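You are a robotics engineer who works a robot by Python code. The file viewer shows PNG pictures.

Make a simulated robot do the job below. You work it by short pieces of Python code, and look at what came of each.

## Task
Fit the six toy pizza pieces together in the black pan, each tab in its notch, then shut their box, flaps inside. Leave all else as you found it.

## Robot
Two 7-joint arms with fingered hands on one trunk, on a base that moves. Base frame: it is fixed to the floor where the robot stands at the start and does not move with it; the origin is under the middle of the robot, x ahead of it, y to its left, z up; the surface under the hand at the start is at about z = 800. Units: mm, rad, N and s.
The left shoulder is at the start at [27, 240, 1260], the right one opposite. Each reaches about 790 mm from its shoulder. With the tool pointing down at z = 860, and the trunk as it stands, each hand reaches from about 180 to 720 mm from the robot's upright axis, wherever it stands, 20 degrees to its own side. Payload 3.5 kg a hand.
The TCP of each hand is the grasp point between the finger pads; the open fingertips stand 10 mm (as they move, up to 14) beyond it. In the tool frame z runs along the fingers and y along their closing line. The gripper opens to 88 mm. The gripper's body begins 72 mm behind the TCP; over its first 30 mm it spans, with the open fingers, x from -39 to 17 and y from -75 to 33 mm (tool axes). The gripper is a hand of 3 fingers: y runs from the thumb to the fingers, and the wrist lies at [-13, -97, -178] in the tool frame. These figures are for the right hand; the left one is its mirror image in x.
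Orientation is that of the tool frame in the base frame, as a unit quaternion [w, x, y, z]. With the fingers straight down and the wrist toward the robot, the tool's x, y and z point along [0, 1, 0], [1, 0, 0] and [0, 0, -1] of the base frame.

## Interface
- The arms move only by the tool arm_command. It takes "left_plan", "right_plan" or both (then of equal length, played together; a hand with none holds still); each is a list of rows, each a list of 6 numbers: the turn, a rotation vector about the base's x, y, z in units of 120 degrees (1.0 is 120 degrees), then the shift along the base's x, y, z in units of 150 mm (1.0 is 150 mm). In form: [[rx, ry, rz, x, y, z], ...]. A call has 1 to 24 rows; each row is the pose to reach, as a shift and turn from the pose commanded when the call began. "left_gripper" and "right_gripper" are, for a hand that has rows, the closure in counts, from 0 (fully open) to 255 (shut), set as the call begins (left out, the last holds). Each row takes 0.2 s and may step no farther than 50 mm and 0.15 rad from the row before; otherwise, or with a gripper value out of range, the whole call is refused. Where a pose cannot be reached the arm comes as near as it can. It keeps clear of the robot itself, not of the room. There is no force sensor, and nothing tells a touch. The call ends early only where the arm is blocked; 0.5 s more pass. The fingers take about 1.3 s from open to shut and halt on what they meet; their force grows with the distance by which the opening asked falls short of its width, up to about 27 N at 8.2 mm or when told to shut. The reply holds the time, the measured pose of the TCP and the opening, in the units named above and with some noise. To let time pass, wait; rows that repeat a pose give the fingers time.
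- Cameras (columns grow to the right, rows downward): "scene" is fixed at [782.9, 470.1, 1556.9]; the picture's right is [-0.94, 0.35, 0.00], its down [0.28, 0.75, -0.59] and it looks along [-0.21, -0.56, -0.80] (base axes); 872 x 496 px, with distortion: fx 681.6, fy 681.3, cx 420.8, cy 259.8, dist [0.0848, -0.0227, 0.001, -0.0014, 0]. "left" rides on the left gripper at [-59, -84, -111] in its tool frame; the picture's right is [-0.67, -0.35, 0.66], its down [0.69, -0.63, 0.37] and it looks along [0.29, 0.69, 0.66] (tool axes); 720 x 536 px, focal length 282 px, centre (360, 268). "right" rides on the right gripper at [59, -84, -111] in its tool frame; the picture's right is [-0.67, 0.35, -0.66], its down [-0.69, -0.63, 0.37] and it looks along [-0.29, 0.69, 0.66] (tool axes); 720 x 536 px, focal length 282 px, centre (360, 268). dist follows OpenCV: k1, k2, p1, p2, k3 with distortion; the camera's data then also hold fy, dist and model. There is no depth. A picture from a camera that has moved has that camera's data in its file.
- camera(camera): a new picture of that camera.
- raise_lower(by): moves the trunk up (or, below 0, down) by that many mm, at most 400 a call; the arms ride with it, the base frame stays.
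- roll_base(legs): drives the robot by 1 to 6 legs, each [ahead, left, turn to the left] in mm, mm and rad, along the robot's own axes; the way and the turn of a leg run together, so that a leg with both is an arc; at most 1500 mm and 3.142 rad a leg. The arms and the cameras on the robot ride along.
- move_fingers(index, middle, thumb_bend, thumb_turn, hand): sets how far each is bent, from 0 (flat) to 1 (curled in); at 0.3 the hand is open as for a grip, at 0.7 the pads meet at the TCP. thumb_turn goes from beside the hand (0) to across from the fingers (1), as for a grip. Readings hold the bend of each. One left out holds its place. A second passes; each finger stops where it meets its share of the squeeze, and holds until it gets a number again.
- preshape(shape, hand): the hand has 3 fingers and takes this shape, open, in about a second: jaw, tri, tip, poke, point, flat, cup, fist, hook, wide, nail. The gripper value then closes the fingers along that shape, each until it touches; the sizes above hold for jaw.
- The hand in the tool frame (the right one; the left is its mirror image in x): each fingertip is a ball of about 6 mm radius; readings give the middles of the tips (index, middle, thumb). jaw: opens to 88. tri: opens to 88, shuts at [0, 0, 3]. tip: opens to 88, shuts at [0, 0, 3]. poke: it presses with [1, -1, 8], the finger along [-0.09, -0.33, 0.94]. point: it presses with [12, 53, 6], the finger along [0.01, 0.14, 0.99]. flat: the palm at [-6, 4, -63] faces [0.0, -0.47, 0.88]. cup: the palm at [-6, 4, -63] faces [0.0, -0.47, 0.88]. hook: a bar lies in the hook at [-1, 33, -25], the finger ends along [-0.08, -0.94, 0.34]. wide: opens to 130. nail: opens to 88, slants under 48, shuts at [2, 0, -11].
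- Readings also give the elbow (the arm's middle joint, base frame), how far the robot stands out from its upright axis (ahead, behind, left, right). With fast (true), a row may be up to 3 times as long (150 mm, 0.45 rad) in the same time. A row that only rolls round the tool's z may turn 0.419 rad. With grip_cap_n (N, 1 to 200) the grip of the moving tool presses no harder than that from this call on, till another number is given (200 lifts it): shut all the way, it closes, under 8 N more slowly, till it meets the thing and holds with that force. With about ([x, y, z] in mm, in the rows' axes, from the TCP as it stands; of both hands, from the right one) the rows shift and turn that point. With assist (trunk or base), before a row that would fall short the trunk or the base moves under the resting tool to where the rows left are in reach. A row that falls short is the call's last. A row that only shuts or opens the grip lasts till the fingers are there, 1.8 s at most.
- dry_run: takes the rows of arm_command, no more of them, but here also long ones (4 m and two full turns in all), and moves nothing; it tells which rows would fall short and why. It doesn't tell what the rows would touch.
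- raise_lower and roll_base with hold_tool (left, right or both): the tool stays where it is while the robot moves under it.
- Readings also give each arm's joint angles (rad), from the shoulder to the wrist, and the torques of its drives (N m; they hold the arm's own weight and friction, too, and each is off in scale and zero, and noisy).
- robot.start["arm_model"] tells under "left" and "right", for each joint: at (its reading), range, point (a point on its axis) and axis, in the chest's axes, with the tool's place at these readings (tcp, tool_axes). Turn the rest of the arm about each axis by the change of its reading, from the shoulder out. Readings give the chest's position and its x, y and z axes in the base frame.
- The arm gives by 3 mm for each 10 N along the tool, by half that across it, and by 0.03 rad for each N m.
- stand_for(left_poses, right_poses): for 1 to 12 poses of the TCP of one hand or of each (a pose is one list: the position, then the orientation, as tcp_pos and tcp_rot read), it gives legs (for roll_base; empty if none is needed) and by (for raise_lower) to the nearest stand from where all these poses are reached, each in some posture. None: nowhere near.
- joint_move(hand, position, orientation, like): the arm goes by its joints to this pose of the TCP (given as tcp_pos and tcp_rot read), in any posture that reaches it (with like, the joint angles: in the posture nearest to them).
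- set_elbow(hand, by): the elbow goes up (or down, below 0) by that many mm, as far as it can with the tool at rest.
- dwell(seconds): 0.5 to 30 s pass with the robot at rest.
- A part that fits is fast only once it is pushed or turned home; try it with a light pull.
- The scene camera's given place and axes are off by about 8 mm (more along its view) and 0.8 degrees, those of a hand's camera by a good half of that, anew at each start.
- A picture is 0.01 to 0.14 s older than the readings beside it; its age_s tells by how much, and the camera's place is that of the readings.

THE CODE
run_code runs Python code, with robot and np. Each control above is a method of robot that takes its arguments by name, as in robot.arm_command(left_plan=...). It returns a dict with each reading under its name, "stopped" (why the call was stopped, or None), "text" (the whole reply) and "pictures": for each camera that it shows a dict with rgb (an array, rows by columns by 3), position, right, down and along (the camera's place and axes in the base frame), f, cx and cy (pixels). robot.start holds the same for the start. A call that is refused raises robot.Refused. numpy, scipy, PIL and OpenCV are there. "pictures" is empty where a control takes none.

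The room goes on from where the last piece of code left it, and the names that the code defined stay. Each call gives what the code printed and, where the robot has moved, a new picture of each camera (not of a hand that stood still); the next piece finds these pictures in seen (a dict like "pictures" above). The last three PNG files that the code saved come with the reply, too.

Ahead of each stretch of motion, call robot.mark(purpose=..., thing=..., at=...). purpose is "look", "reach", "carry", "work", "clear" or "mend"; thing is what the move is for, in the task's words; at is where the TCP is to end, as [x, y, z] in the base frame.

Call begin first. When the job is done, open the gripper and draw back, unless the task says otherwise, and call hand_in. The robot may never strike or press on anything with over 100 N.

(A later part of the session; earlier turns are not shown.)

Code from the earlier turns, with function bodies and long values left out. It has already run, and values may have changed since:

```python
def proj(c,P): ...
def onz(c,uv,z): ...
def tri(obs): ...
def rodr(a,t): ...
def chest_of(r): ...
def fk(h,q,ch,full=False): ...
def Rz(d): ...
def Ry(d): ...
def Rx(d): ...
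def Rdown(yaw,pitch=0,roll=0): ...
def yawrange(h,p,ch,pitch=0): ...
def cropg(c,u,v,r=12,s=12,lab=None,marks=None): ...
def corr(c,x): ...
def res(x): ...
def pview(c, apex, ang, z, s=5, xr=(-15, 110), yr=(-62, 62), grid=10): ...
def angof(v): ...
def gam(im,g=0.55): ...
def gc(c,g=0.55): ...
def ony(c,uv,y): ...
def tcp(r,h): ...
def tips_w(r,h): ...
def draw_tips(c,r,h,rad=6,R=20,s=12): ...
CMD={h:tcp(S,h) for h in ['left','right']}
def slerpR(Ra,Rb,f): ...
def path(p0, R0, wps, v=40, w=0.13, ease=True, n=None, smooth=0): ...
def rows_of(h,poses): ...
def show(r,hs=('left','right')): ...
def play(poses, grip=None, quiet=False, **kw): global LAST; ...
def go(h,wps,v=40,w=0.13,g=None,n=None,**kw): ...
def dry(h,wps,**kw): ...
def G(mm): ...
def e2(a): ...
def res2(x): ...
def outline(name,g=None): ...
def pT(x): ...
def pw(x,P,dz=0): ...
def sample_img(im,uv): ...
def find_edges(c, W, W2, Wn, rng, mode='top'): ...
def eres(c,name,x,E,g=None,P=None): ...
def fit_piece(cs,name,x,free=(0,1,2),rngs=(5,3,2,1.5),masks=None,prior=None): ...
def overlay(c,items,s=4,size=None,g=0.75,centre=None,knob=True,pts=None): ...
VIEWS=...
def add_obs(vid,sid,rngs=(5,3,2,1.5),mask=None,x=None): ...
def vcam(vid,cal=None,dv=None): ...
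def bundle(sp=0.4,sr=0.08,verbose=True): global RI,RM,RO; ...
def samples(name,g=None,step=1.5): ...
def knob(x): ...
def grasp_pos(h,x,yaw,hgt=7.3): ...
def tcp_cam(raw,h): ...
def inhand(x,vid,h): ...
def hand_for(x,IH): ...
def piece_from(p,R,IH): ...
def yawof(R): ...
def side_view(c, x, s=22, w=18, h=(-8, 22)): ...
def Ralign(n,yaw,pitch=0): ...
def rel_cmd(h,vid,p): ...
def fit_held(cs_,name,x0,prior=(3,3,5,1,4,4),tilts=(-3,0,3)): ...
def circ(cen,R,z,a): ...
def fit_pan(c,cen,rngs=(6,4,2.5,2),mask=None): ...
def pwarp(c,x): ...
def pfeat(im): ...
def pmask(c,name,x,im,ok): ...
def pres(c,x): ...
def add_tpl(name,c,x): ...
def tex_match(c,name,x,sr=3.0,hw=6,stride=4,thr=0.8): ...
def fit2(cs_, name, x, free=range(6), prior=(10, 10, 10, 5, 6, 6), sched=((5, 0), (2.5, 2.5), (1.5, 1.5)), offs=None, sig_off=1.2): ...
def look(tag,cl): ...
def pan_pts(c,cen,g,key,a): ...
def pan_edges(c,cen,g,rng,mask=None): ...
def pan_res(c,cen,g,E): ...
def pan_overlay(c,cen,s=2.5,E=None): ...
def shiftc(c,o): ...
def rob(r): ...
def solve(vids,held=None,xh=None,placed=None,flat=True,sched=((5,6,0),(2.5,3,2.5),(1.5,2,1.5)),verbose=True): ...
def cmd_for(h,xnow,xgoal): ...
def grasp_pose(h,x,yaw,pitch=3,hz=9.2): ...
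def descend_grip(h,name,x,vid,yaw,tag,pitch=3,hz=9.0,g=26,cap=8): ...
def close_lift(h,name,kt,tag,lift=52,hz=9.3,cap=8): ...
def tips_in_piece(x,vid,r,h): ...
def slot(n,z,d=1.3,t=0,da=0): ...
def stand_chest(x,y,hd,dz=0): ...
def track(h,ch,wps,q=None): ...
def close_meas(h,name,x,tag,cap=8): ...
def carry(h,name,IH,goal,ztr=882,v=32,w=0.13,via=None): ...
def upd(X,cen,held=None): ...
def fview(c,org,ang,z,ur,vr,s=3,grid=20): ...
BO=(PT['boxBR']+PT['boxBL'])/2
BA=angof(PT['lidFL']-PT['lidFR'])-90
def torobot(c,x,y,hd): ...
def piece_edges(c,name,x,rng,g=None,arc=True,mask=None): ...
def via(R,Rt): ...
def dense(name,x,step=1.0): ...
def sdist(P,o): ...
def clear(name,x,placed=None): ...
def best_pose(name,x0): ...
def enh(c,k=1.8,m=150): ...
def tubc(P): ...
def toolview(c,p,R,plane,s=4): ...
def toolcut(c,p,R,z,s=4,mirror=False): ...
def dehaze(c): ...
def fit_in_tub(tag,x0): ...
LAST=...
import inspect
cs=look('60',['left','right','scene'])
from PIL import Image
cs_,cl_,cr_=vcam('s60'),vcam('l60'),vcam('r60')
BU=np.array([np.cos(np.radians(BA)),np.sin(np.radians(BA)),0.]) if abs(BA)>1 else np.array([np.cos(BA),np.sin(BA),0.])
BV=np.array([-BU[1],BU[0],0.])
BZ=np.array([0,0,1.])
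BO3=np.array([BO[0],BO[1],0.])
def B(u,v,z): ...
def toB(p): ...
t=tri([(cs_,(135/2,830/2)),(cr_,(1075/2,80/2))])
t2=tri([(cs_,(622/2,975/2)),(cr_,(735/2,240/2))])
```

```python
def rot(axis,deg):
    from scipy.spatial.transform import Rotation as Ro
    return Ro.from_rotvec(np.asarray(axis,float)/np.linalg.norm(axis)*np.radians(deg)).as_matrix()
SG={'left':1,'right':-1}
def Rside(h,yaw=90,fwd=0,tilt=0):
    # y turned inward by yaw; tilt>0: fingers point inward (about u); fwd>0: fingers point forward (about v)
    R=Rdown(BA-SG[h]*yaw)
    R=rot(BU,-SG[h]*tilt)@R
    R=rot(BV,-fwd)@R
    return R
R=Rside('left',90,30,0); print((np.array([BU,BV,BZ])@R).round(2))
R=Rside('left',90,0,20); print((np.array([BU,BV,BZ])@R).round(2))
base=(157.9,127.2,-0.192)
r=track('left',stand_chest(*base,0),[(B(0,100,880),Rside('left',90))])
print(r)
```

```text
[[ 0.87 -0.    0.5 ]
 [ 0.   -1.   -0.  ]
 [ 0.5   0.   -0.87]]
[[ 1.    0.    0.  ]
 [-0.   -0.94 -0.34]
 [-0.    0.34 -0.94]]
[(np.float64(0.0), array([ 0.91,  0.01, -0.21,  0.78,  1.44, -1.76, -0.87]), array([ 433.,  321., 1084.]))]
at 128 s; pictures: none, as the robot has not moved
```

```python
AM=robot.start['arm_model']
for h in ('left','right'):
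    print(h,[np.round(j['range'],2).tolist() for j in AM[h]['joints']] if 'joints' in AM[h] else AM[h].keys())
for dz in (0,-100,-150,-200):
  ch=stand_chest(*base,dz)
  for u in (100,150):
    for fwd in (0,15,30):
        out=[]
        for h in ('left','right'):
            p0,R0=tcp(LAST,h)
            w=path(p0,R0,[(B(u,SG[h]*130,860),Rside(h,90,fwd)),(B(u,SG[h]*130,803),Rside(h,90,fwd)),(B(u,SG[h]*90,803),Rside(h,90,fwd))])
            rr=track(h,ch,w)
            out.append((round(float(max(x[0] for x in rr[-3:])),1),np.round(rr[-1][1],2).tolist(),toB(rr[-1][2]).round().tolist()))
        print(dz,u,fwd,out)
```

```text
left dict_keys(['at', 'range', 'point', 'axis', 'slides', 'tcp', 'tool_axes'])
right dict_keys(['at', 'range', 'point', 'axis', 'slides', 'tcp', 'tool_axes'])
0 100 0 [(0.4, [1.19, -0.06, -0.03, 0.11, 1.11, -1.26, -1.33], [-229.0, 216.0, 1153.0]), (0.1, [0.93, 0.23, 0.22, 0.36, 1.18, -1.49, -1.25], [-167.0, -209.0, 1103.0])]
0 100 15 [(0.3, [1.14, -0.09, -0.3, 0.1, 1.4, -1.04, -1.62], [-239.0, 200.0, 1138.0]), (0.0, [0.72, 0.24, 0.01, 0.74, 1.29, -1.32, -1.31], [-207.0, -232.0, 1052.0])]
0 100 30 [(0.2, [0.99, -0.06, -0.45, 0.31, 1.52, -0.85, -1.83], [-260.0, 216.0, 1099.0]), (0.0, [0.52, 0.24, -0.06, 1.02, 1.21, -1.09, -1.44], [-254.0, -251.0, 1015.0])]
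0 150 0 [(0.6, [1.24, -0.04, -0.04, 0.06, 1.06, -1.21, -1.32], [-223.0, 217.0, 1168.0]), (0.3, [0.98, 0.23, 0.42, 0.34, 0.96, -1.47, -1.27], [-160.0, -210.0, 1115.0])]
0 150 15 [(0.6, [1.1, -0.08, -0.69, 0.16, 1.78, -1.0, -1.63], [-247.0, 198.0, 1123.0]), (0.1, [1.07, 0.25, 0.15, 0.06, 1.24, -1.1, -1.69], [-146.0, -199.0, 1141.0])]
0 150 30 [(0.5, [1.07, -0.12, -0.58, 0.11, 1.77, -0.81, -1.99], [-252.0, 190.0, 1117.0]), (0.0, [0.79, 0.24, 0.02, 0.55, 1.3, -0.99, -1.72], [-194.0, -223.0, 1067.0])]
-100 100 0 [(0.3, [1.35, -0.02, 0.29, 0.07, 0.95, -1.44, -1.22], [-212.0, 223.0, 1103.0]), (0.0, [0.93, 0.13, 0.53, 0.77, 1.08, -1.98, -0.9], [-174.0, -189.0, 995.0])]
-100 100 15 [(0.1, [1.31, -0.05, -0.01, 0.09, 1.24, -1.24, -1.48], [-217.0, 210.0, 1089.0]), (0.0, [0.75, 0.02, 0.5, 1.14, 1.04, -1.9, -1.04], [-219.0, -178.0, 946.0])]
-100 100 30 [(0.0, [0.97, -0.02, -0.17, 0.69, 1.21, -1.2, -1.43], [-259.0, 234.0, 998.0]), (0.0, [0.54, 0.09, 0.24, 1.36, 1.09, -1.59, -1.17], [-259.0, -212.0, 910.0])]
-100 150 0 [(0.5, [1.21, -0.07, 0.39, 0.4, 0.83, -1.57, -1.09], [-226.0, 221.0, 1060.0]), (0.1, [1.14, 0.24, 0.68, 0.34, 0.81, -1.7, -1.14], [-139.0, -202.0, 1057.0])]
-100 150 15 [(0.3, [1.23, -0.05, 0.06, 0.31, 1.06, -1.3, -1.33], [-225.0, 217.0, 1065.0]), (0.0, [0.94, 0.16, 0.47, 0.71, 1.0, -1.64, -1.21], [-171.0, -196.0, 1000.0])]
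-100 150 30 [(0.1, [1.3, -0.07, -0.14, 0.06, 1.36, -0.96, -1.8], [-220.0, 202.0, 1084.0]), (0.0, [0.75, 0.06, 0.43, 1.06, 0.97, -1.52, -1.36], [-215.0, -189.0, 948.0])]
-150 100 0 [(0.2, [1.3, -0.07, 0.4, 0.36, 0.93, -1.72, -1.02], [-219.0, 218.0, 1033.0]), (0.0, [0.9, 0.28, 0.15, 0.92, 1.49, -2.03, -0.64], [-170.0, -225.0, 947.0])]
-150 100 15 [(0.0, [1.39, -0.03, -0.0, 0.1, 1.28, -1.34, -1.4], [-211.0, 210.0, 1063.0]), (0.0, [0.72, 0.46, -0.18, 1.25, 1.55, -1.63, -0.73], [-198.0, -287.0, 922.0])]
-150 100 30 [(0.0, [0.96, -0.03, -0.1, 0.87, 1.17, -1.39, -1.25], [-260.0, 234.0, 946.0]), (0.0, [0.57, 0.45, -0.16, 1.47, 1.34, -1.42, -0.88], [-232.0, -300.0, 892.0])]
-150 150 0 [(0.5, [1.42, 0.02, 0.45, 0.1, 0.82, -1.51, -1.13], [-207.0, 233.0, 1075.0]), (0.1, [1.28, 0.22, 1.23, 0.31, 0.33, -1.8, -1.14], [-128.0, -193.0, 1039.0])]
-150 150 15 [(0.2, [1.43, -0.02, 0.27, 0.06, 0.96, -1.27, -1.4], [-208.0, 218.0, 1075.0]), (0.0, [1.02, 0.04, 0.77, 0.89, 0.82, -1.9, -1.13], [-169.0, -161.0, 961.0])]
-150 150 30 [(0.1, [1.36, -0.04, -0.02, 0.12, 1.26, -1.07, -1.68], [-214.0, 209.0, 1053.0]), (0.0, [0.8, 0.01, 0.53, 1.19, 0.95, -1.73, -1.24], [-209.0, -172.0, 907.0])]
-200 100 0 [(0.2, [1.39, -0.05, 0.48, 0.31, 0.92, -1.8, -0.96], [-210.0, 217.0, 1013.0]), (0.0, [1.4, -0.13, 1.56, 1.03, 0.25, -2.32, -1.07], [-158.0, -92.0, 989.0])]
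-200 100 15 [(0.0, [1.28, -0.03, 0.06, 0.5, 1.24, -1.62, -1.09], [-219.0, 220.0, 981.0]), (0.0, [1.51, -0.28, 1.78, 1.35, 0.05, -2.1, -1.53], [-183.0, -45.0, 1002.0])]
-200 100 30 [(0.0, [1.0, -0.06, -0.0, 0.99, 1.14, -1.57, -1.12], [-256.0, 226.0, 903.0]), (0.0, [0.85, -0.24, 0.77, 1.57, 0.9, -2.15, -1.13], [-234.0, -105.0, 861.0])]
-200 150 0 [(0.4, [1.48, 0.03, 0.52, 0.11, 0.81, -1.6, -1.07], [-204.0, 234.0, 1045.0]), (0.0, [1.39, 0.22, 1.4, 0.33, 0.19, -1.9, -1.08], [-122.0, -186.0, 1017.0])]
-200 150 15 [(0.2, [1.39, -0.04, 0.38, 0.31, 0.9, -1.51, -1.21], [-211.0, 216.0, 1012.0]), (0.0, [1.45, -0.11, 1.68, 1.0, 0.03, -1.95, -1.47], [-154.0, -93.0, 1000.0])]
-200 150 30 [(0.0, [1.41, -0.02, 0.07, 0.19, 1.19, -1.19, -1.56], [-210.0, 213.0, 1019.0]), (0.0, [0.94, -0.1, 0.75, 1.28, 0.85, -1.95, -1.2], [-199.0, -134.0, 883.0])]
at 128 s; pictures: none, as the robot has not moved
```

```python
ch=stand_chest(*base,0)
print(ch, chest_of(LAST))
h='left'
p0,R0=tcp(LAST,h)
w=path(p0,R0,[(B(100,130,860),Rside(h,90,0)),(B(100,130,803),Rside(h,90,0))])
rr=track(h,ch,w)
print(rr[-1], fk(h,rr[-1][1],ch)[0], w[-1][0])
for h in ('left','right'):
    print(h,np.round(AM[h]['range'],2).tolist())
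    CMD[h]=tcp(LAST,h) if h=='right' else CMD[h]
    for u,f in ((100,0),(100,15),(100,30)):
        print(h,u,f); print(dry(h,[(B(u,SG[h]*130,860),Rside(h,90,f)),(B(u,SG[h]*130,803),Rside(h,90,f)),(B(u,SG[h]*90,803),Rside(h,90,f))]))
```

```text
(array([ 141.5 ,  127.25, 1260.2 ]), array([[ 1.  ,  0.  ,  0.04],
       [-0.  ,  1.  , -0.  ],
       [-0.04, -0.  ,  1.  ]])) (array([ 142.1,  129.5, 1259.9]), array([[ 0.98,  0.19,  0.04],
       [-0.19,  0.98, -0.01],
       [-0.04,  0.  ,  1.  ]]))
(np.float64(0.417), array([ 1.08, -0.  , -0.02,  0.31,  1.12, -1.42, -1.24]), array([ 459.,  310., 1127.])) [713.78 176.23 832.82] [773.9  138.07 803.  ]
left [[-1.15, 2.97], [-0.4, 2.57], [-2.57, 2.57], [0.03, 2.51], [-2.86, 2.86], [-2.86, 2.86], [-3.0, 3.0]]
left 100 0
left hand would fall short: row 1, 2, 3 (row 1: the arm is stretched; short by 29.0 mm and 0.052 rad; the last pose is in reach with the trunk moved by -150.0 mm; with assist the robot looks for a place from which the rows are in reach)
left fingertips at the last pose, as now bent (base frame): [[756.0, 80.0, 801.0], [770.0, 78.0, 800.0], [770.0, 117.0, 802.0]]
left 100 15
left hand would fall short: row 2, 3 (row 2: the arm is stretched; short by 19.0 mm and 0.0 rad; the last pose is in reach with the trunk moved by -100.0 mm; with assist the robot looks for a place from which the rows are in reach)
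left fingertips at the last pose, as now bent (base frame): [[757.0, 80.0, 800.0], [771.0, 77.0, 803.0], [770.0, 117.0, 803.0]]
left 100 30
every row is in reach
left fingertips at the last pose, as now bent (base frame): [[759.0, 80.0, 799.0], [771.0, 77.0, 805.0], [771.0, 117.0, 803.0]]
right [[-1.15, 2.97], [-0.4, 2.57], [-2.57, 2.57], [0.03, 2.51], [-2.86, 2.86], [-2.86, 2.86], [-3.0, 3.0]]
right 100 0
right hand would fall short: row 1, 2, 3 (row 1: the arm is stretched; short by 22.0 mm and 0.07 rad; the last pose is in reach with the trunk moved by -150.0 mm; with assist the robot looks for a place from which the rows are in reach)
right fingertips at the last pose, as now bent (base frame): [[730.0, -55.0, 798.0], [743.0, -57.0, 799.0], [727.0, -97.0, 799.0]]
right 100 15
right hand would fall short: row 2, 3 (row 2: the arm is stretched; short by 19.0 mm and 0.0 rad; the last pose is in reach with the trunk moved by -100.0 mm; with assist the robot looks for a place from which the rows are in reach)
right fingertips at the last pose, as now bent (base frame): [[731.0, -55.0, 797.0], [744.0, -57.0, 802.0], [727.0, -97.0, 800.0]]
right 100 30
every row is in reach
right fingertips at the last pose, as now bent (base frame): [[732.0, -55.0, 797.0], [744.0, -57.0, 804.0], [728.0, -97.0, 800.0]]
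at 128 s; pictures: scene
```

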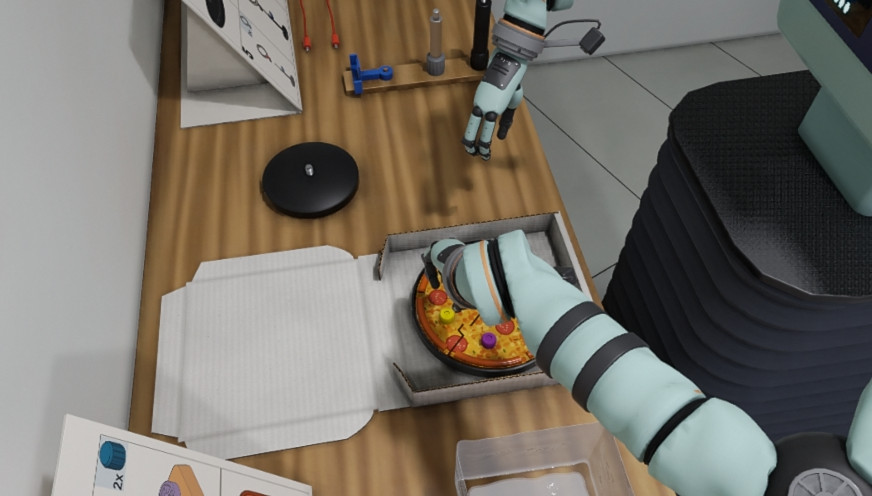

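```python
base=(157.9,127.2,-11.0)
def reach(h,ch,wps,p0R0=None,q=None):
    p0,R0=p0R0 if p0R0 else tcp(LAST,h)
    w=path(p0,R0,wps)
    rr=track(h,ch,w,q)
    errs=[np.linalg.norm(fk(h,x[1],ch)[0]-ww[0]) for x,ww in zip(rr,w)]
    return errs,rr
for dz in (0,-100,-150,-200,-250):
  ch=stand_chest(*base,dz)
  print('dz',dz,toB(ch[0]).round(), np.degrees(np.arcsin(-ch[1][2,0])).round(1))
  for u in (100,150):
    for fwd in (0,15,30):
        out=[]
        for h in ('left',):
            errs,rr=reach(h,ch,[(B(u,SG[h]*130,860),Rside(h,90,fwd)),(B(u,SG[h]*130,803),Rside(h,90,fwd)),(B(u,SG[h]*90,803),Rside(h,90,fwd))])
            out.append((round(float(max(errs[-3:])),1),np.round(rr[-1][1],2).tolist(),toB(rr[-1][2]).round().tolist()))
        print(dz,u,fwd,out)
```

```text
dz 0 [-519.    2. 1260.] 2.4
0 100 0 [(45.0, [1.12, 0.09, 0.12, 0.12, 1.13, -1.32, -1.36], [-189.0, 212.0, 1144.0])]
0 100 15 [(18.5, [1.11, 0.08, -0.13, 0.06, 1.4, -1.07, -1.68], [-192.0, 202.0, 1139.0])]
0 100 30 [(3.4, [0.8, 0.12, -0.21, 0.62, 1.32, -0.96, -1.65], [-243.0, 237.0, 1061.0])]
0 150 0 [(85.7, [1.06, 0.1, 0.19, 0.31, 0.99, -1.4, -1.23], [-197.0, 221.0, 1127.0])]
0 150 15 [(56.9, [1.12, 0.07, -0.1, 0.1, 1.3, -1.05, -1.62], [-191.0, 202.0, 1142.0])]
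0 150 30 [(36.9, [1.07, 0.06, -0.27, 0.11, 1.6, -0.83, -2.0], [-201.0, 198.0, 1124.0])]
dz -100 [-519.    2. 1160.] 2.4
-100 100 0 [(14.2, [1.29, 0.13, 0.24, 0.08, 1.11, -1.51, -1.23], [-171.0, 213.0, 1094.0])]
-100 100 15 [(3.3, [0.93, 0.12, -0.03, 0.76, 1.27, -1.53, -1.1], [-216.0, 233.0, 994.0])]
-100 100 30 [(4.7, [0.73, 0.11, -0.07, 1.09, 1.16, -1.36, -1.22], [-258.0, 244.0, 945.0])]
-100 150 0 [(56.1, [1.31, 0.16, 0.44, 0.06, 0.87, -1.45, -1.23], [-168.0, 224.0, 1102.0])]
-100 150 15 [(20.7, [1.17, 0.1, 0.19, 0.31, 1.08, -1.36, -1.36], [-182.0, 214.0, 1059.0])]
-100 150 30 [(3.2, [0.98, 0.12, -0.03, 0.62, 1.21, -1.19, -1.47], [-209.0, 229.0, 1006.0])]
dz -150 [-519.    2. 1110.] 2.4
-150 100 0 [(5.4, [1.35, 0.15, 0.14, 0.09, 1.27, -1.61, -1.13], [-166.0, 210.0, 1066.0])]
-150 100 15 [(2.7, [0.94, 0.09, 0.08, 0.92, 1.25, -1.74, -0.94], [-216.0, 226.0, 945.0])]
-150 100 30 [(3.9, [0.75, 0.07, 0.03, 1.21, 1.14, -1.57, -1.09], [-254.0, 232.0, 900.0])]
-150 150 0 [(46.3, [1.27, 0.12, 0.52, 0.32, 0.88, -1.71, -1.05], [-172.0, 218.0, 1038.0])]
-150 150 15 [(7.5, [1.33, 0.15, 0.18, 0.13, 1.15, -1.36, -1.38], [-166.0, 210.0, 1060.0])]
-150 150 30 [(4.4, [0.96, 0.1, 0.06, 0.83, 1.14, -1.39, -1.28], [-212.0, 227.0, 951.0])]
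dz -200 [-519.    2. 1060.] 2.4
-200 100 0 [(4.2, [1.25, 0.12, 0.24, 0.48, 1.28, -1.93, -0.82], [-174.0, 213.0, 984.0])]
-200 100 15 [(2.8, [0.99, 0.04, 0.22, 1.02, 1.23, -1.96, -0.81], [-211.0, 210.0, 905.0])]
-200 100 30 [(2.9, [0.81, -0.0, 0.16, 1.3, 1.12, -1.78, -0.99], [-245.0, 211.0, 861.0])]
-200 150 0 [(36.9, [1.43, 0.18, 0.57, 0.11, 0.84, -1.67, -1.06], [-161.0, 224.0, 1040.0])]
-200 150 15 [(4.1, [1.3, 0.14, 0.2, 0.37, 1.16, -1.58, -1.17], [-169.0, 213.0, 999.0])]
-200 150 30 [(4.7, [0.99, 0.06, 0.17, 0.95, 1.1, -1.58, -1.16], [-208.0, 217.0, 908.0])]
dz -250 [-519.    2. 1010.] 2.4
-250 100 0 [(3.8, [1.3, 0.08, 0.44, 0.6, 1.22, -2.15, -0.66], [-172.0, 201.0, 943.0])]
-250 100 15 [(4.1, [1.09, -0.05, 0.42, 1.08, 1.17, -2.18, -0.72], [-203.0, 183.0, 876.0])]
-250 100 30 [(1.7, [0.92, -0.11, 0.35, 1.36, 1.08, -2.02, -0.92], [-233.0, 177.0, 832.0])]
-250 150 0 [(34.4, [1.51, 0.21, 0.62, 0.08, 0.83, -1.74, -1.0], [-158.0, 225.0, 1018.0])]
-250 150 15 [(2.4, [1.32, 0.11, 0.37, 0.53, 1.08, -1.79, -1.01], [-170.0, 207.0, 951.0])]
-250 150 30 [(2.4, [1.07, 0.0, 0.33, 1.02, 1.04, -1.77, -1.07], [-201.0, 197.0, 874.0])]
at 128 s; pictures: none, as the robot has not moved
```

```python
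def big(c,box,s,g=1.0):
    a=np.asarray(c['rgb']).astype(np.float32)/255
    a=(np.clip(a,0,1)**g*255).astype(np.uint8)
    im=Image.fromarray(a).crop(box)
    return im.resize((int(im.width*s),int(im.height*s)),Image.BICUBIC)
big(cs_,(350,215,470,430),5).save('a.png')
big(cl_,(300,420,440,536),7,0.7).save('b.png')
print([k for k in VIEWS.keys()])
```

```text
['s0', 'l0', 'r0', 'r1', 's1', 'r2', 'r3', 'r4', 's4', 'r5', 's5', 'r6', 's6', 'r7', 'r8', 'r9', 's9', 'r10', 's10', 'l10', 'r11', 's11', 'l11', 'r12', 's12', 'l12', 'r13', 'r14', 's14', 'r15', 's15', 'l15', 'r16', 's16', 'l16', 'r17', 's17', 'l17', 'r18', 's18', 'l18', 'r19', 'l19', 'r20', 'r21', 'r22', 's22', 'r23', 's23', 'r24', 's24', 'r25', 'r26', 'r27', 's27', 'r28', 's28', 'r29', 's29', 'r30', 'l30', 's30', 'l31', 's31', 'l32', 'l33', 'l34', 'r34', 's34', 'l35', 'r35', 's35', 'l36', 'r36', 's36', 'l37', 'r37', 's37', 'l38', 's38', 'r38', 'l39', 'l40', 'l41', 'r41', 's41', 'l42', 's42', 'l43', 's43', 'l44', 'l45', 'l46', 'l47', 'l48', 'l49', 'l50', 'l51', 'l52', 'l53', 'r53', 's53', 'l54', 'r54', 's54', 'l55', 'r55', 's55', 'l56', 'r56', 'l60', 'r60', 's60']
at 128 s; pictures: a.png, b.png
```

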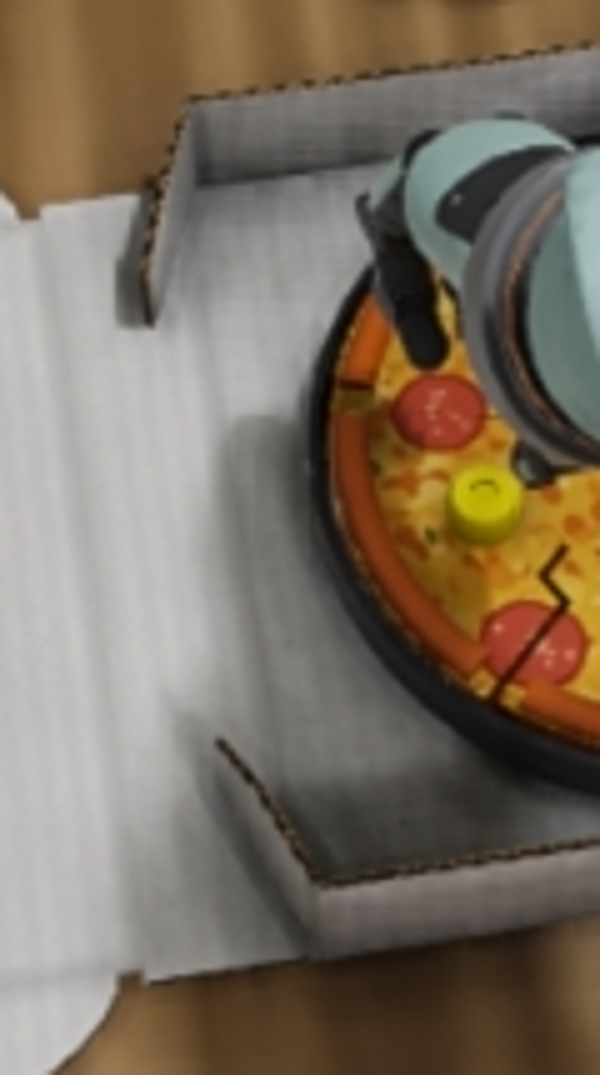

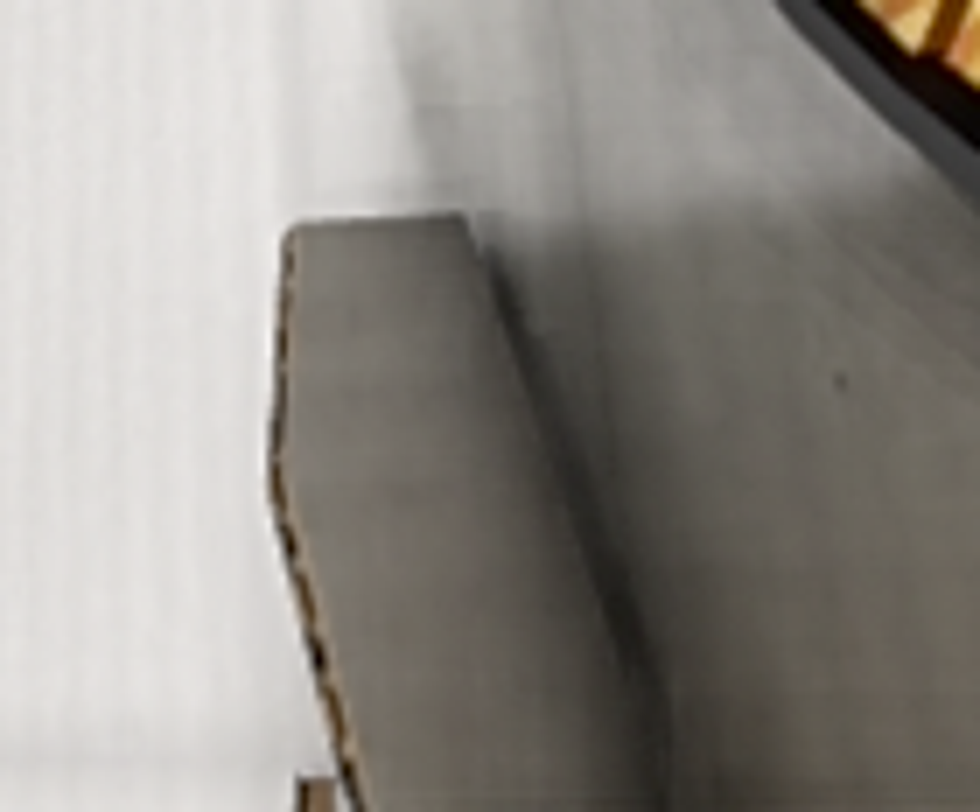

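```python
def T(*obs):
    P,res=tri(list(obs)); return toB(P).round(1),np.round(res,1).tolist()
sL=lambda x,y:(350+x/5-0.4,215+y/5-0.4)
lL=lambda x,y:(300+x/7-0.43,420+y/7-0.43)
print('left ear tip top',T((cs_,sL(220,741)),(cl_,lL(288,228))))
print('left ear root top',toB(onz(cs_,sL(317,881),842)).round(1))
print('left ear bevel start',toB(onz(cl_,lL(272,470),842)).round(1))
print('right ear root top',toB(onz(cs_,sL(192,100),842)).round(1))
for z in (806,810,814): print('left ear tip bottom',z,toB(onz(cl_,lL(463,215),z)).round(1), 'right tip bottom',toB(onz(cs_,sL(150,322),z)).round(1))
for z in (828,832,836): print('right tip top',z,toB(onz(cs_,sL(143,270),z)).round(1))
# views that show the right ear
out=[]
for k in ['r2','r10','r16','r21','r25','l35','l41','l55']:
    c=vcam(k); uv=np.array(proj(c,B(12,-88,825))).ravel()
    if 20<uv[0]<700 and 20<uv[1]<520:
        out.append((k,uv.round()))
print(out)
ims=[big(vcam(k),(int(uv[0])-50,int(uv[1])-50,int(uv[0])+50,int(uv[1])+50),4,0.7) for k,uv in out]
W=Image.new('RGB',(400*4,400*((len(ims)+3)//4)))
for i,im in enumerate(ims): W.paste(im,(400*(i%4),400*(i//4)))
W.save('a.png')
```

```text
left ear tip top (array([ 17.5,  68.1, 830.6]), [[-0.6, -1.2], [1.5, 2.3]])
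left ear root top [  0.5 114.7 842. ]
left ear bevel start [ 10.3  84.6 842. ]
right ear root top [  -1.9 -114.9  842. ]
left ear tip bottom 806 [ 18.6  66.4 806. ] right tip bottom [ 17.4 -70.  806. ]
left ear tip bottom 810 [ 15.   66.7 810. ] right tip bottom [ 17.5 -67.3 810. ]
left ear tip bottom 814 [ 11.3  67.  814. ] right tip bottom [ 17.6 -64.5 814. ]
right tip top 828 [ 17.7 -71.7 828. ]
right tip top 832 [ 17.8 -68.8 832. ]
right tip top 836 [ 18. -66. 836.]
[('r10', array([473., 401.])), ('r16', array([422., 461.])), ('r21', array([454., 206.])), ('l35', array([267., 263.])), ('l41', array([635., 193.])), ('l55', array([306., 249.]))]
at 128 s; pictures: a.png
```

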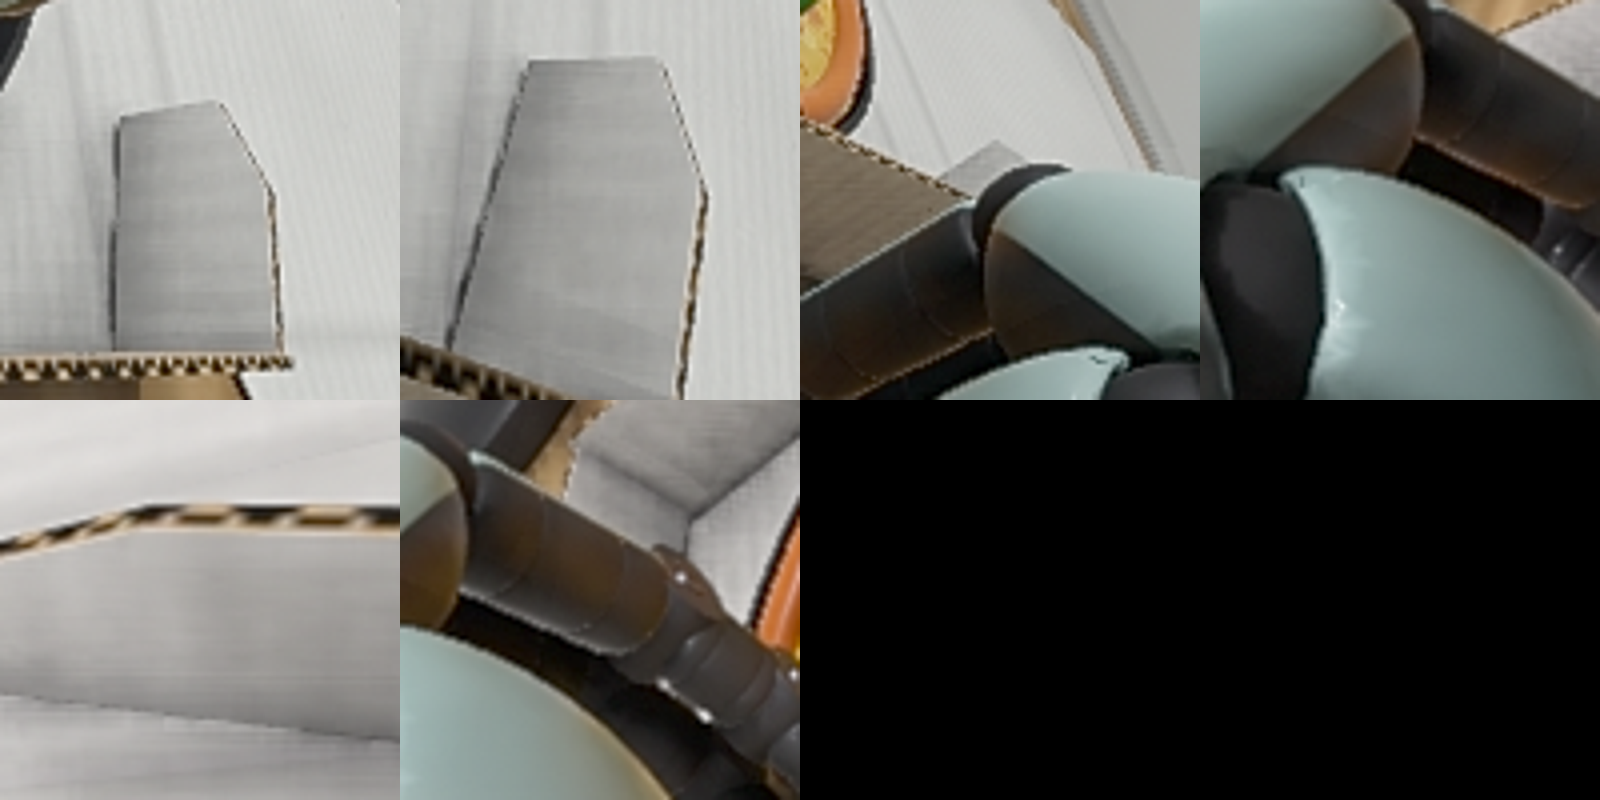

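```python
robot.mark(purpose='reach',thing='box: rear ears and side flaps',at=B(35,113,822).round().tolist())
r=robot.preshape(shape='nail',hand='left')
print(r['text'])
r=robot.preshape(shape='nail',hand='right')
print(r['text'])
LAST=r
print([ (m,G(m)) for m in (0,20,40,44,48,88)])
```

```text
t: 128.7
left_tcp_pos: [595.3, 56.3, 879.6]
left_tcp_rot: [0.022, 0.998, 0.063, 0.016]
left_opening: 83.7
left_shape: nail
left_bend: [0.31, 0.9, 0.33, 0.98]
left_fingertips: [[0.2, 48.6, 2.4], [8.5, -4.6, -36.1], [-0.2, -49.7, 1.9]]
left_joint angles: [0.901, 0.625, -1.171, 1.613, 1.361, -0.862, 0.028]
left_joint torques: [7.91, 5.14, 7.1, 2.32, -0.04, 0.2, 0.02]
left_elbow: [490.5, 427.2, 1111.5]
right_tcp_pos: [471.6, -112.3, 933.4]
right_tcp_rot: [0.001, 0.494, 0.87, 0.0]
right_opening: 25.2
right_shape: jaw
right_bend: [0.56, 0.56, 0.58, 1.0]
right_fingertips: [[5.2, 20.8, 3.4], [-8.2, 20.9, 2.2], [-0.3, -20.6, 3.1]]
right_joint angles: [0.232, 0.908, -0.534, 2.279, 1.134, -1.358, 0.613]
right_joint torques: [6.24, 8.32, 2.71, 3.29, -0.03, 0.22, 0.12]
right_elbow: [170.7, -349.7, 1072.7]
trunk travel left (down, up): [-334.0, 121.0]
robot x, y, heading: [157.8, 127.1, -0.19]
stands out: [472.0, 263.0, 423.0, 540.0]
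chest position: [142.2, 129.5, 1259.9]
chest axes: [[0.9809, -0.1897, -0.0421], [0.1899, 0.9818, 0.0005], [0.0412, -0.0085, 0.9991]]
t: 129.6
left_tcp_pos: [595.3, 56.3, 879.5]
left_tcp_rot: [0.022, 0.998, 0.063, 0.016]
left_opening: 87.2
left_shape: nail
left_bend: [0.3, 0.93, 0.33, 0.98]
left_fingertips: [[0.2, 48.6, 2.4], [7.4, -3.0, -38.6], [-0.1, -50.9, 0.4]]
left_joint angles: [0.901, 0.625, -1.171, 1.613, 1.361, -0.862, 0.028]
left_joint torques: [8.16, 5.24, 6.9, 2.45, -0.03, 0.23, 0.03]
left_elbow: [490.5, 427.2, 1111.5]
right_tcp_pos: [471.6, -112.3, 933.4]
right_tcp_rot: [0.001, 0.494, 0.87, 0.0]
right_opening: 77.7
right_shape: nail
right_bend: [0.32, 0.9, 0.36, 0.98]
right_fingertips: [[1.6, 46.3, 3.2], [-8.5, -3.7, -35.8], [0.3, -48.6, 1.5]]
right_joint angles: [0.232, 0.908, -0.534, 2.279, 1.134, -1.358, 0.613]
right_joint torques: [6.11, 8.05, 2.9, 2.95, 0.02, 0.23, 0.12]
right_elbow: [170.7, -349.7, 1072.7]
trunk travel left (down, up): [-334.0, 121.0]
robot x, y, heading: [157.8, 127.1, -0.19]
stands out: [472.0, 263.0, 423.0, 540.0]
chest position: [142.2, 129.5, 1259.9]
chest axes: [[0.9809, -0.1897, -0.0421], [0.1899, 0.9818, 0.0005], [0.0412, -0.0085, 0.9991]]
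[(0, 255), (20, 197), (40, 139), (44, 128), (48, 116), (88, 0)]
at 130 s; pictures: scene, right, left
```

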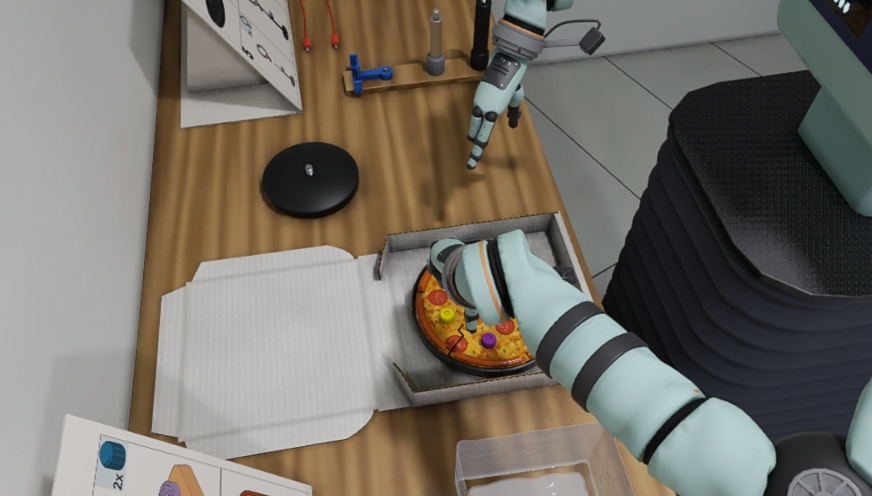

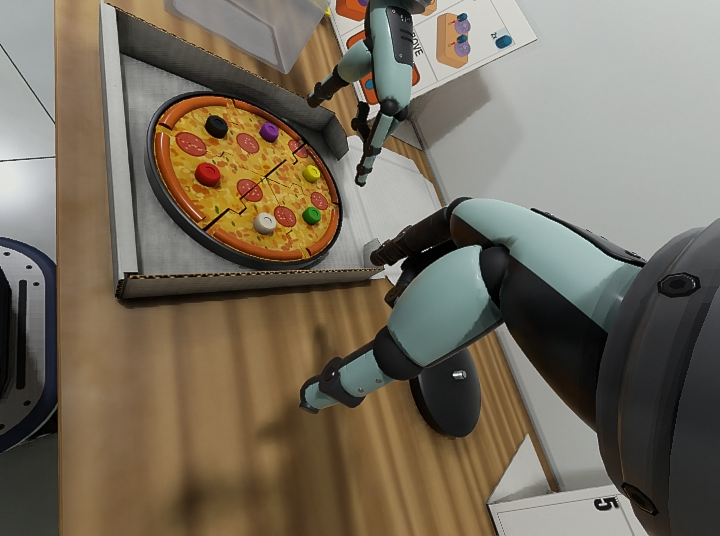

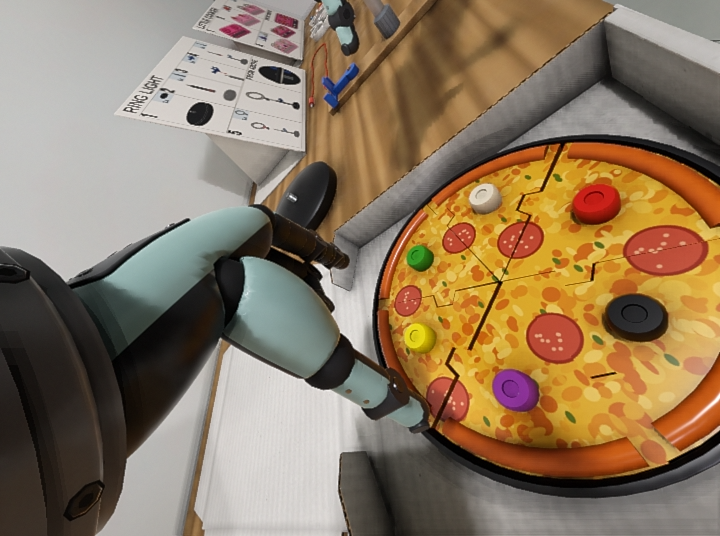

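```python
def Rs(h,yaw=70,lean=12,tilt=0):
    R=Rdown(BA-SG[h]*yaw)
    R=rot(R[:,1],SG[h]*lean)@R
    if (R[:,2]@BU)<0 and lean>0: R=rot(R[:,1],-2*SG[h]*lean)@R
    if tilt: 
        R2=rot(R[:,0],tilt)@R
        if (R2[:,2]@R[:,1])*tilt<0: R2=rot(R[:,0],-tilt)@R
        R=R2
    return R
MB=np.array([BU,BV,BZ])
for h in ('left','right'): print((MB@Rs(h,70,12,5)).round(2))
def both(W,v=35,w=0.12,n=None,smooth=0):
    P={h:path(CMD[h][0],CMD[h][1],W[h],v=v,w=w,n=n,smooth=smooth) for h in W}
    N=max(len(p) for p in P.values())
    return {h:path(CMD[h][0],CMD[h][1],W[h],v=v,w=w,n=N,smooth=smooth) for h in W}
for h in ('left','right'): print(h,toB(CMD[h][0]).round(1),toB(tcp(LAST,h)[0]).round(1))
W={h:[(B(30,SG[h]*110,862),Rs(h,70,12,0))] for h in ('left','right')}
for h in W: print(dry(h,W[h]))
P=both(W); print(len(P['left']))
for h in P: print(h,[toB(p).round().tolist() for p,R in P[h]])
```

```text
[[ 0.92  0.32  0.22]
 [ 0.33 -0.94 -0.01]
 [ 0.21  0.09 -0.97]]
[[-0.92  0.32  0.22]
 [ 0.33  0.94  0.01]
 [-0.21  0.09 -0.97]]
left [-58.9  14.8 879.1] [-59.7  15.6 879.5]
right [-148.8 -173.7  933.3] [-148.8 -173.6  933.4]
every row is in reach
left fingertips at the last pose, as now bent (base frame): [[709.0, 85.0, 861.0], [700.0, 136.0, 903.0], [693.0, 182.0, 862.0]]
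every row is in reach
right fingertips at the last pose, as now bent (base frame): [[683.0, -41.0, 860.0], [656.0, -86.0, 900.0], [632.0, -126.0, 860.0]]
7
left [[-51.0, 24.0, 878.0], [-36.0, 39.0, 875.0], [-21.0, 55.0, 872.0], [-6.0, 71.0, 869.0], [9.0, 87.0, 866.0], [23.0, 103.0, 863.0], [30.0, 110.0, 862.0]]
right [[-132.0, -168.0, 927.0], [-103.0, -157.0, 915.0], [-73.0, -147.0, 903.0], [-43.0, -136.0, 891.0], [-13.0, -125.0, 879.0], [17.0, -115.0, 867.0], [30.0, -110.0, 862.0]]
at 130 s; pictures: scene, right
```

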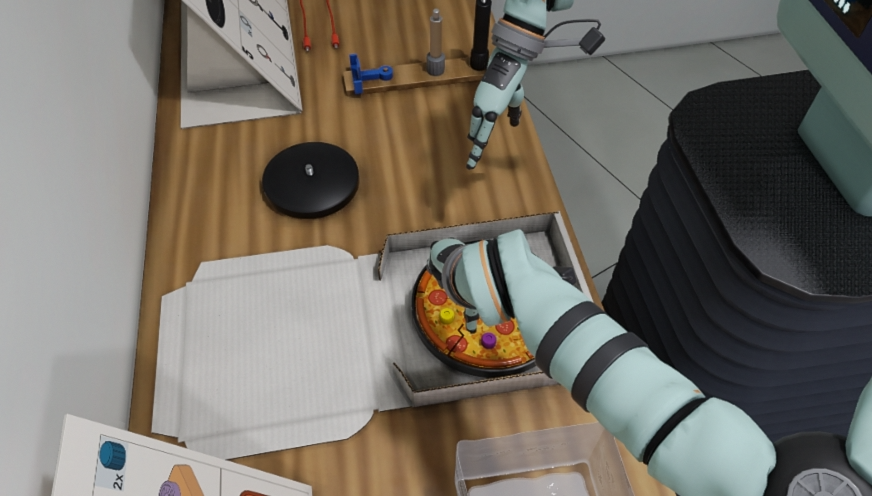

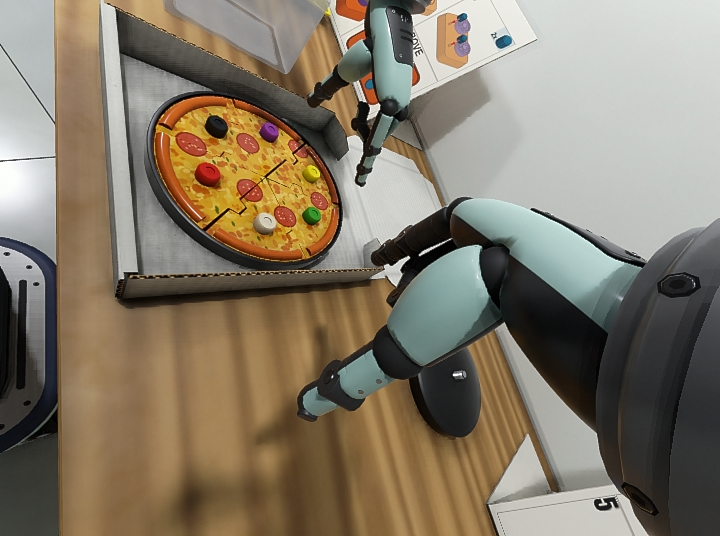

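```python
robot.mark(purpose='reach',thing='box: rear ears',at=B(30,110,862).round().tolist())
r=play(P,grip={'left':G(40),'right':G(40)},grip_cap_n=10)
print(r['text'])
cs=look('61',['left','right','scene'])
for h in ('left','right'): print(h,toB(tcp(r,h)[0]).round(1),[toB(t).round(1).tolist() for t in tips_w(r,h)])
```

```text
t 131.8 stopped None
left [700.1 134.1 864.2] err [-1.27  2.27  2.2 ] [ 0.01 -0.1  -0.2 ] open 39.5 tips [[-1.4, 25.3, -10.0], [7.4, -3.0, -38.6], [-0.4, -26.7, -10.8]] q [0.908, 0.696, -1.131, 1.374, 1.461, -0.768, -0.354] tq [8.92, 6.6, 6.98, 2.13, -0.04, 0.2, 0.05] elbow [491.5, 447.2, 1123.0]
right [657.9 -81.8 863.9] err [-1.39  2.31  1.9 ] [ 0.16 -0.19  0.27] open 41.1 tips [[0.4, 26.3, -10.0], [-8.6, -3.7, -40.0], [0.6, -27.4, -11.2]] q [0.702, 0.541, -0.737, 1.361, 1.344, -1.058, -0.422] tq [11.25, 5.54, 3.11, 3.24, 0.07, 0.36, 0.15] elbow [323.7, -264.2, 1062.8]
t: 131.8
left_tcp_pos: [700.1, 134.1, 864.2]
left_tcp_rot: [-0.008, 0.991, 0.076, 0.105]
left_opening: 39.5
left_shape: nail
left_bend: [0.6, 0.93, 0.39, 1.0]
left_fingertips: [[-1.4, 25.3, -10.0], [7.4, -3.0, -38.6], [-0.4, -26.7, -10.8]]
left_joint angles: [0.908, 0.696, -1.131, 1.374, 1.461, -0.768, -0.354]
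left_joint torques: [8.92, 6.6, 6.98, 2.13, -0.04, 0.2, 0.05]
left_elbow: [491.5, 447.2, 1123.0]
right_tcp_pos: [657.9, -81.8, 863.9]
right_tcp_rot: [0.102, 0.264, 0.959, -0.026]
right_opening: 41.1
right_shape: nail
right_bend: [0.59, 0.93, 0.38, 1.0]
right_fingertips: [[0.4, 26.3, -10.0], [-8.6, -3.7, -40.0], [0.6, -27.4, -11.2]]
right_joint angles: [0.702, 0.541, -0.737, 1.361, 1.344, -1.058, -0.422]
right_joint torques: [11.25, 5.54, 3.11, 3.24, 0.07, 0.36, 0.15]
right_elbow: [323.7, -264.2, 1062.8]
left joints allow a turn about the tool's z of: [1.396, -2.269]
right joints allow a turn about the tool's z of: [1.745, -1.222]
trunk travel left (down, up): [-334.0, 121.0]
robot x, y, heading: [157.8, 127.1, -0.19]
stands out: [556.0, 263.0, 446.0, 431.0]
chest position: [144.3, 129.0, 1259.0]
chest axes: [[0.9809, -0.1897, -0.0426], [0.1898, 0.9818, 0.0001], [0.0418, -0.0082, 0.9991]]
left [ 28.3 112.  864.2] [[33.6, 87.0, 873.7], [26.5, 114.5, 903.5], [16.8, 136.2, 874.7]]
right [  28.2 -108.   863.9] [[34.7, -82.4, 873.7], [26.9, -111.6, 904.8], [16.2, -132.8, 874.6]]
at 132 s; pictures: scene, right, left
```

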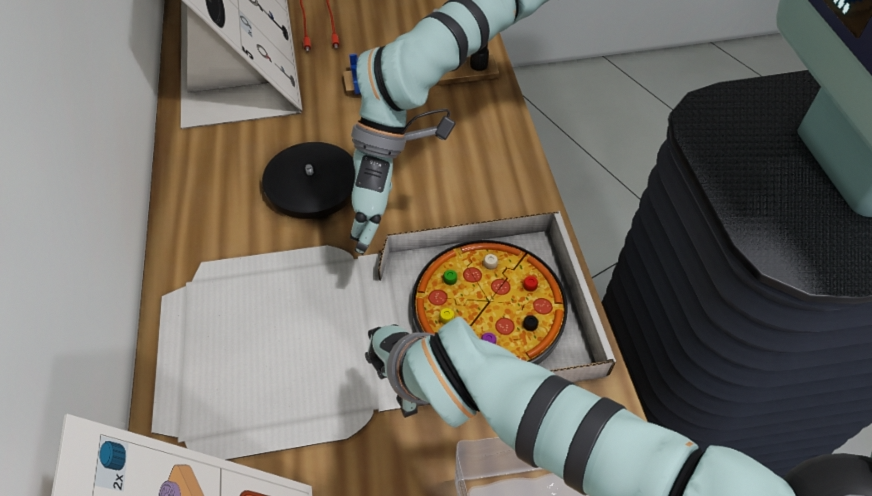

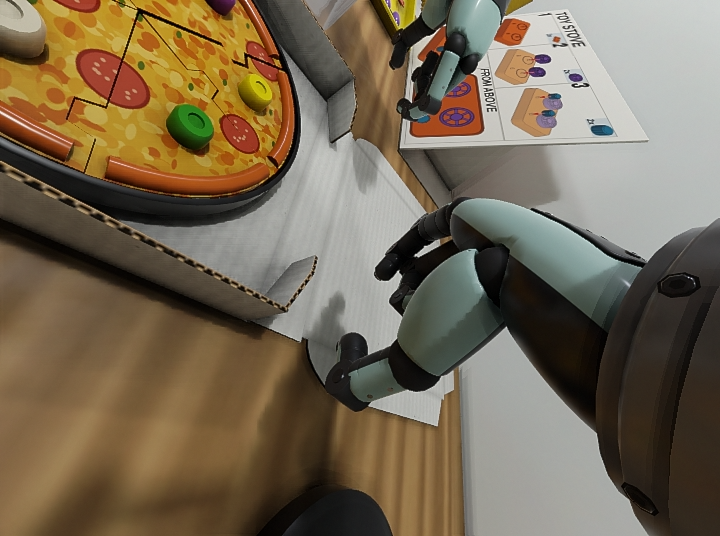

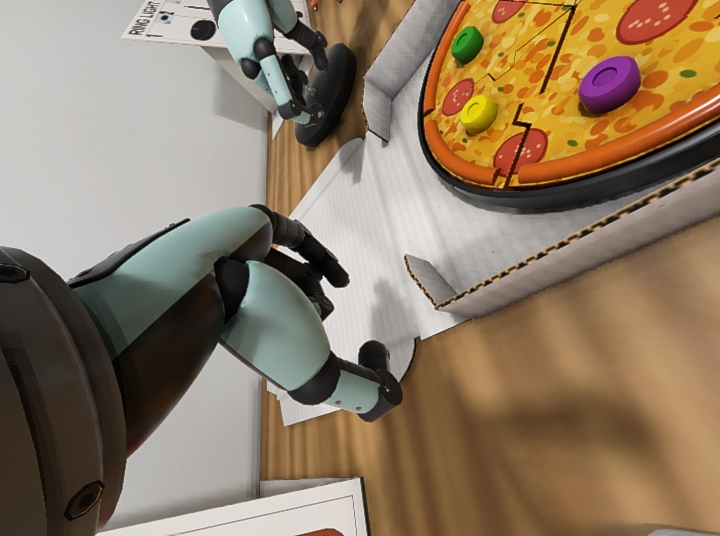

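```python
cl,cr,cs=vcam('l61'),vcam('r61'),vcam('s61')
W_=Image.new('RGB',(1600,800))
W_.paste(big(cl,(290,230,450,430),4,0.55),(0,0)); W_.paste(big(cr,(270,230,430,430),4,0.55),(800,0)); W_.save('a.png')
W_=Image.new('RGB',(1600,840))
W_.paste(big(cl,(230,0,350,140),6,0.55),(0,0)); W_.paste(big(cr,(370,0,490,140),6,0.55),(800,0)); W_.save('b.png')
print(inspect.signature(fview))
```

```text
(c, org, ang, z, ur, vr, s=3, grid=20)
at 132 s; pictures: a.png, b.png
```

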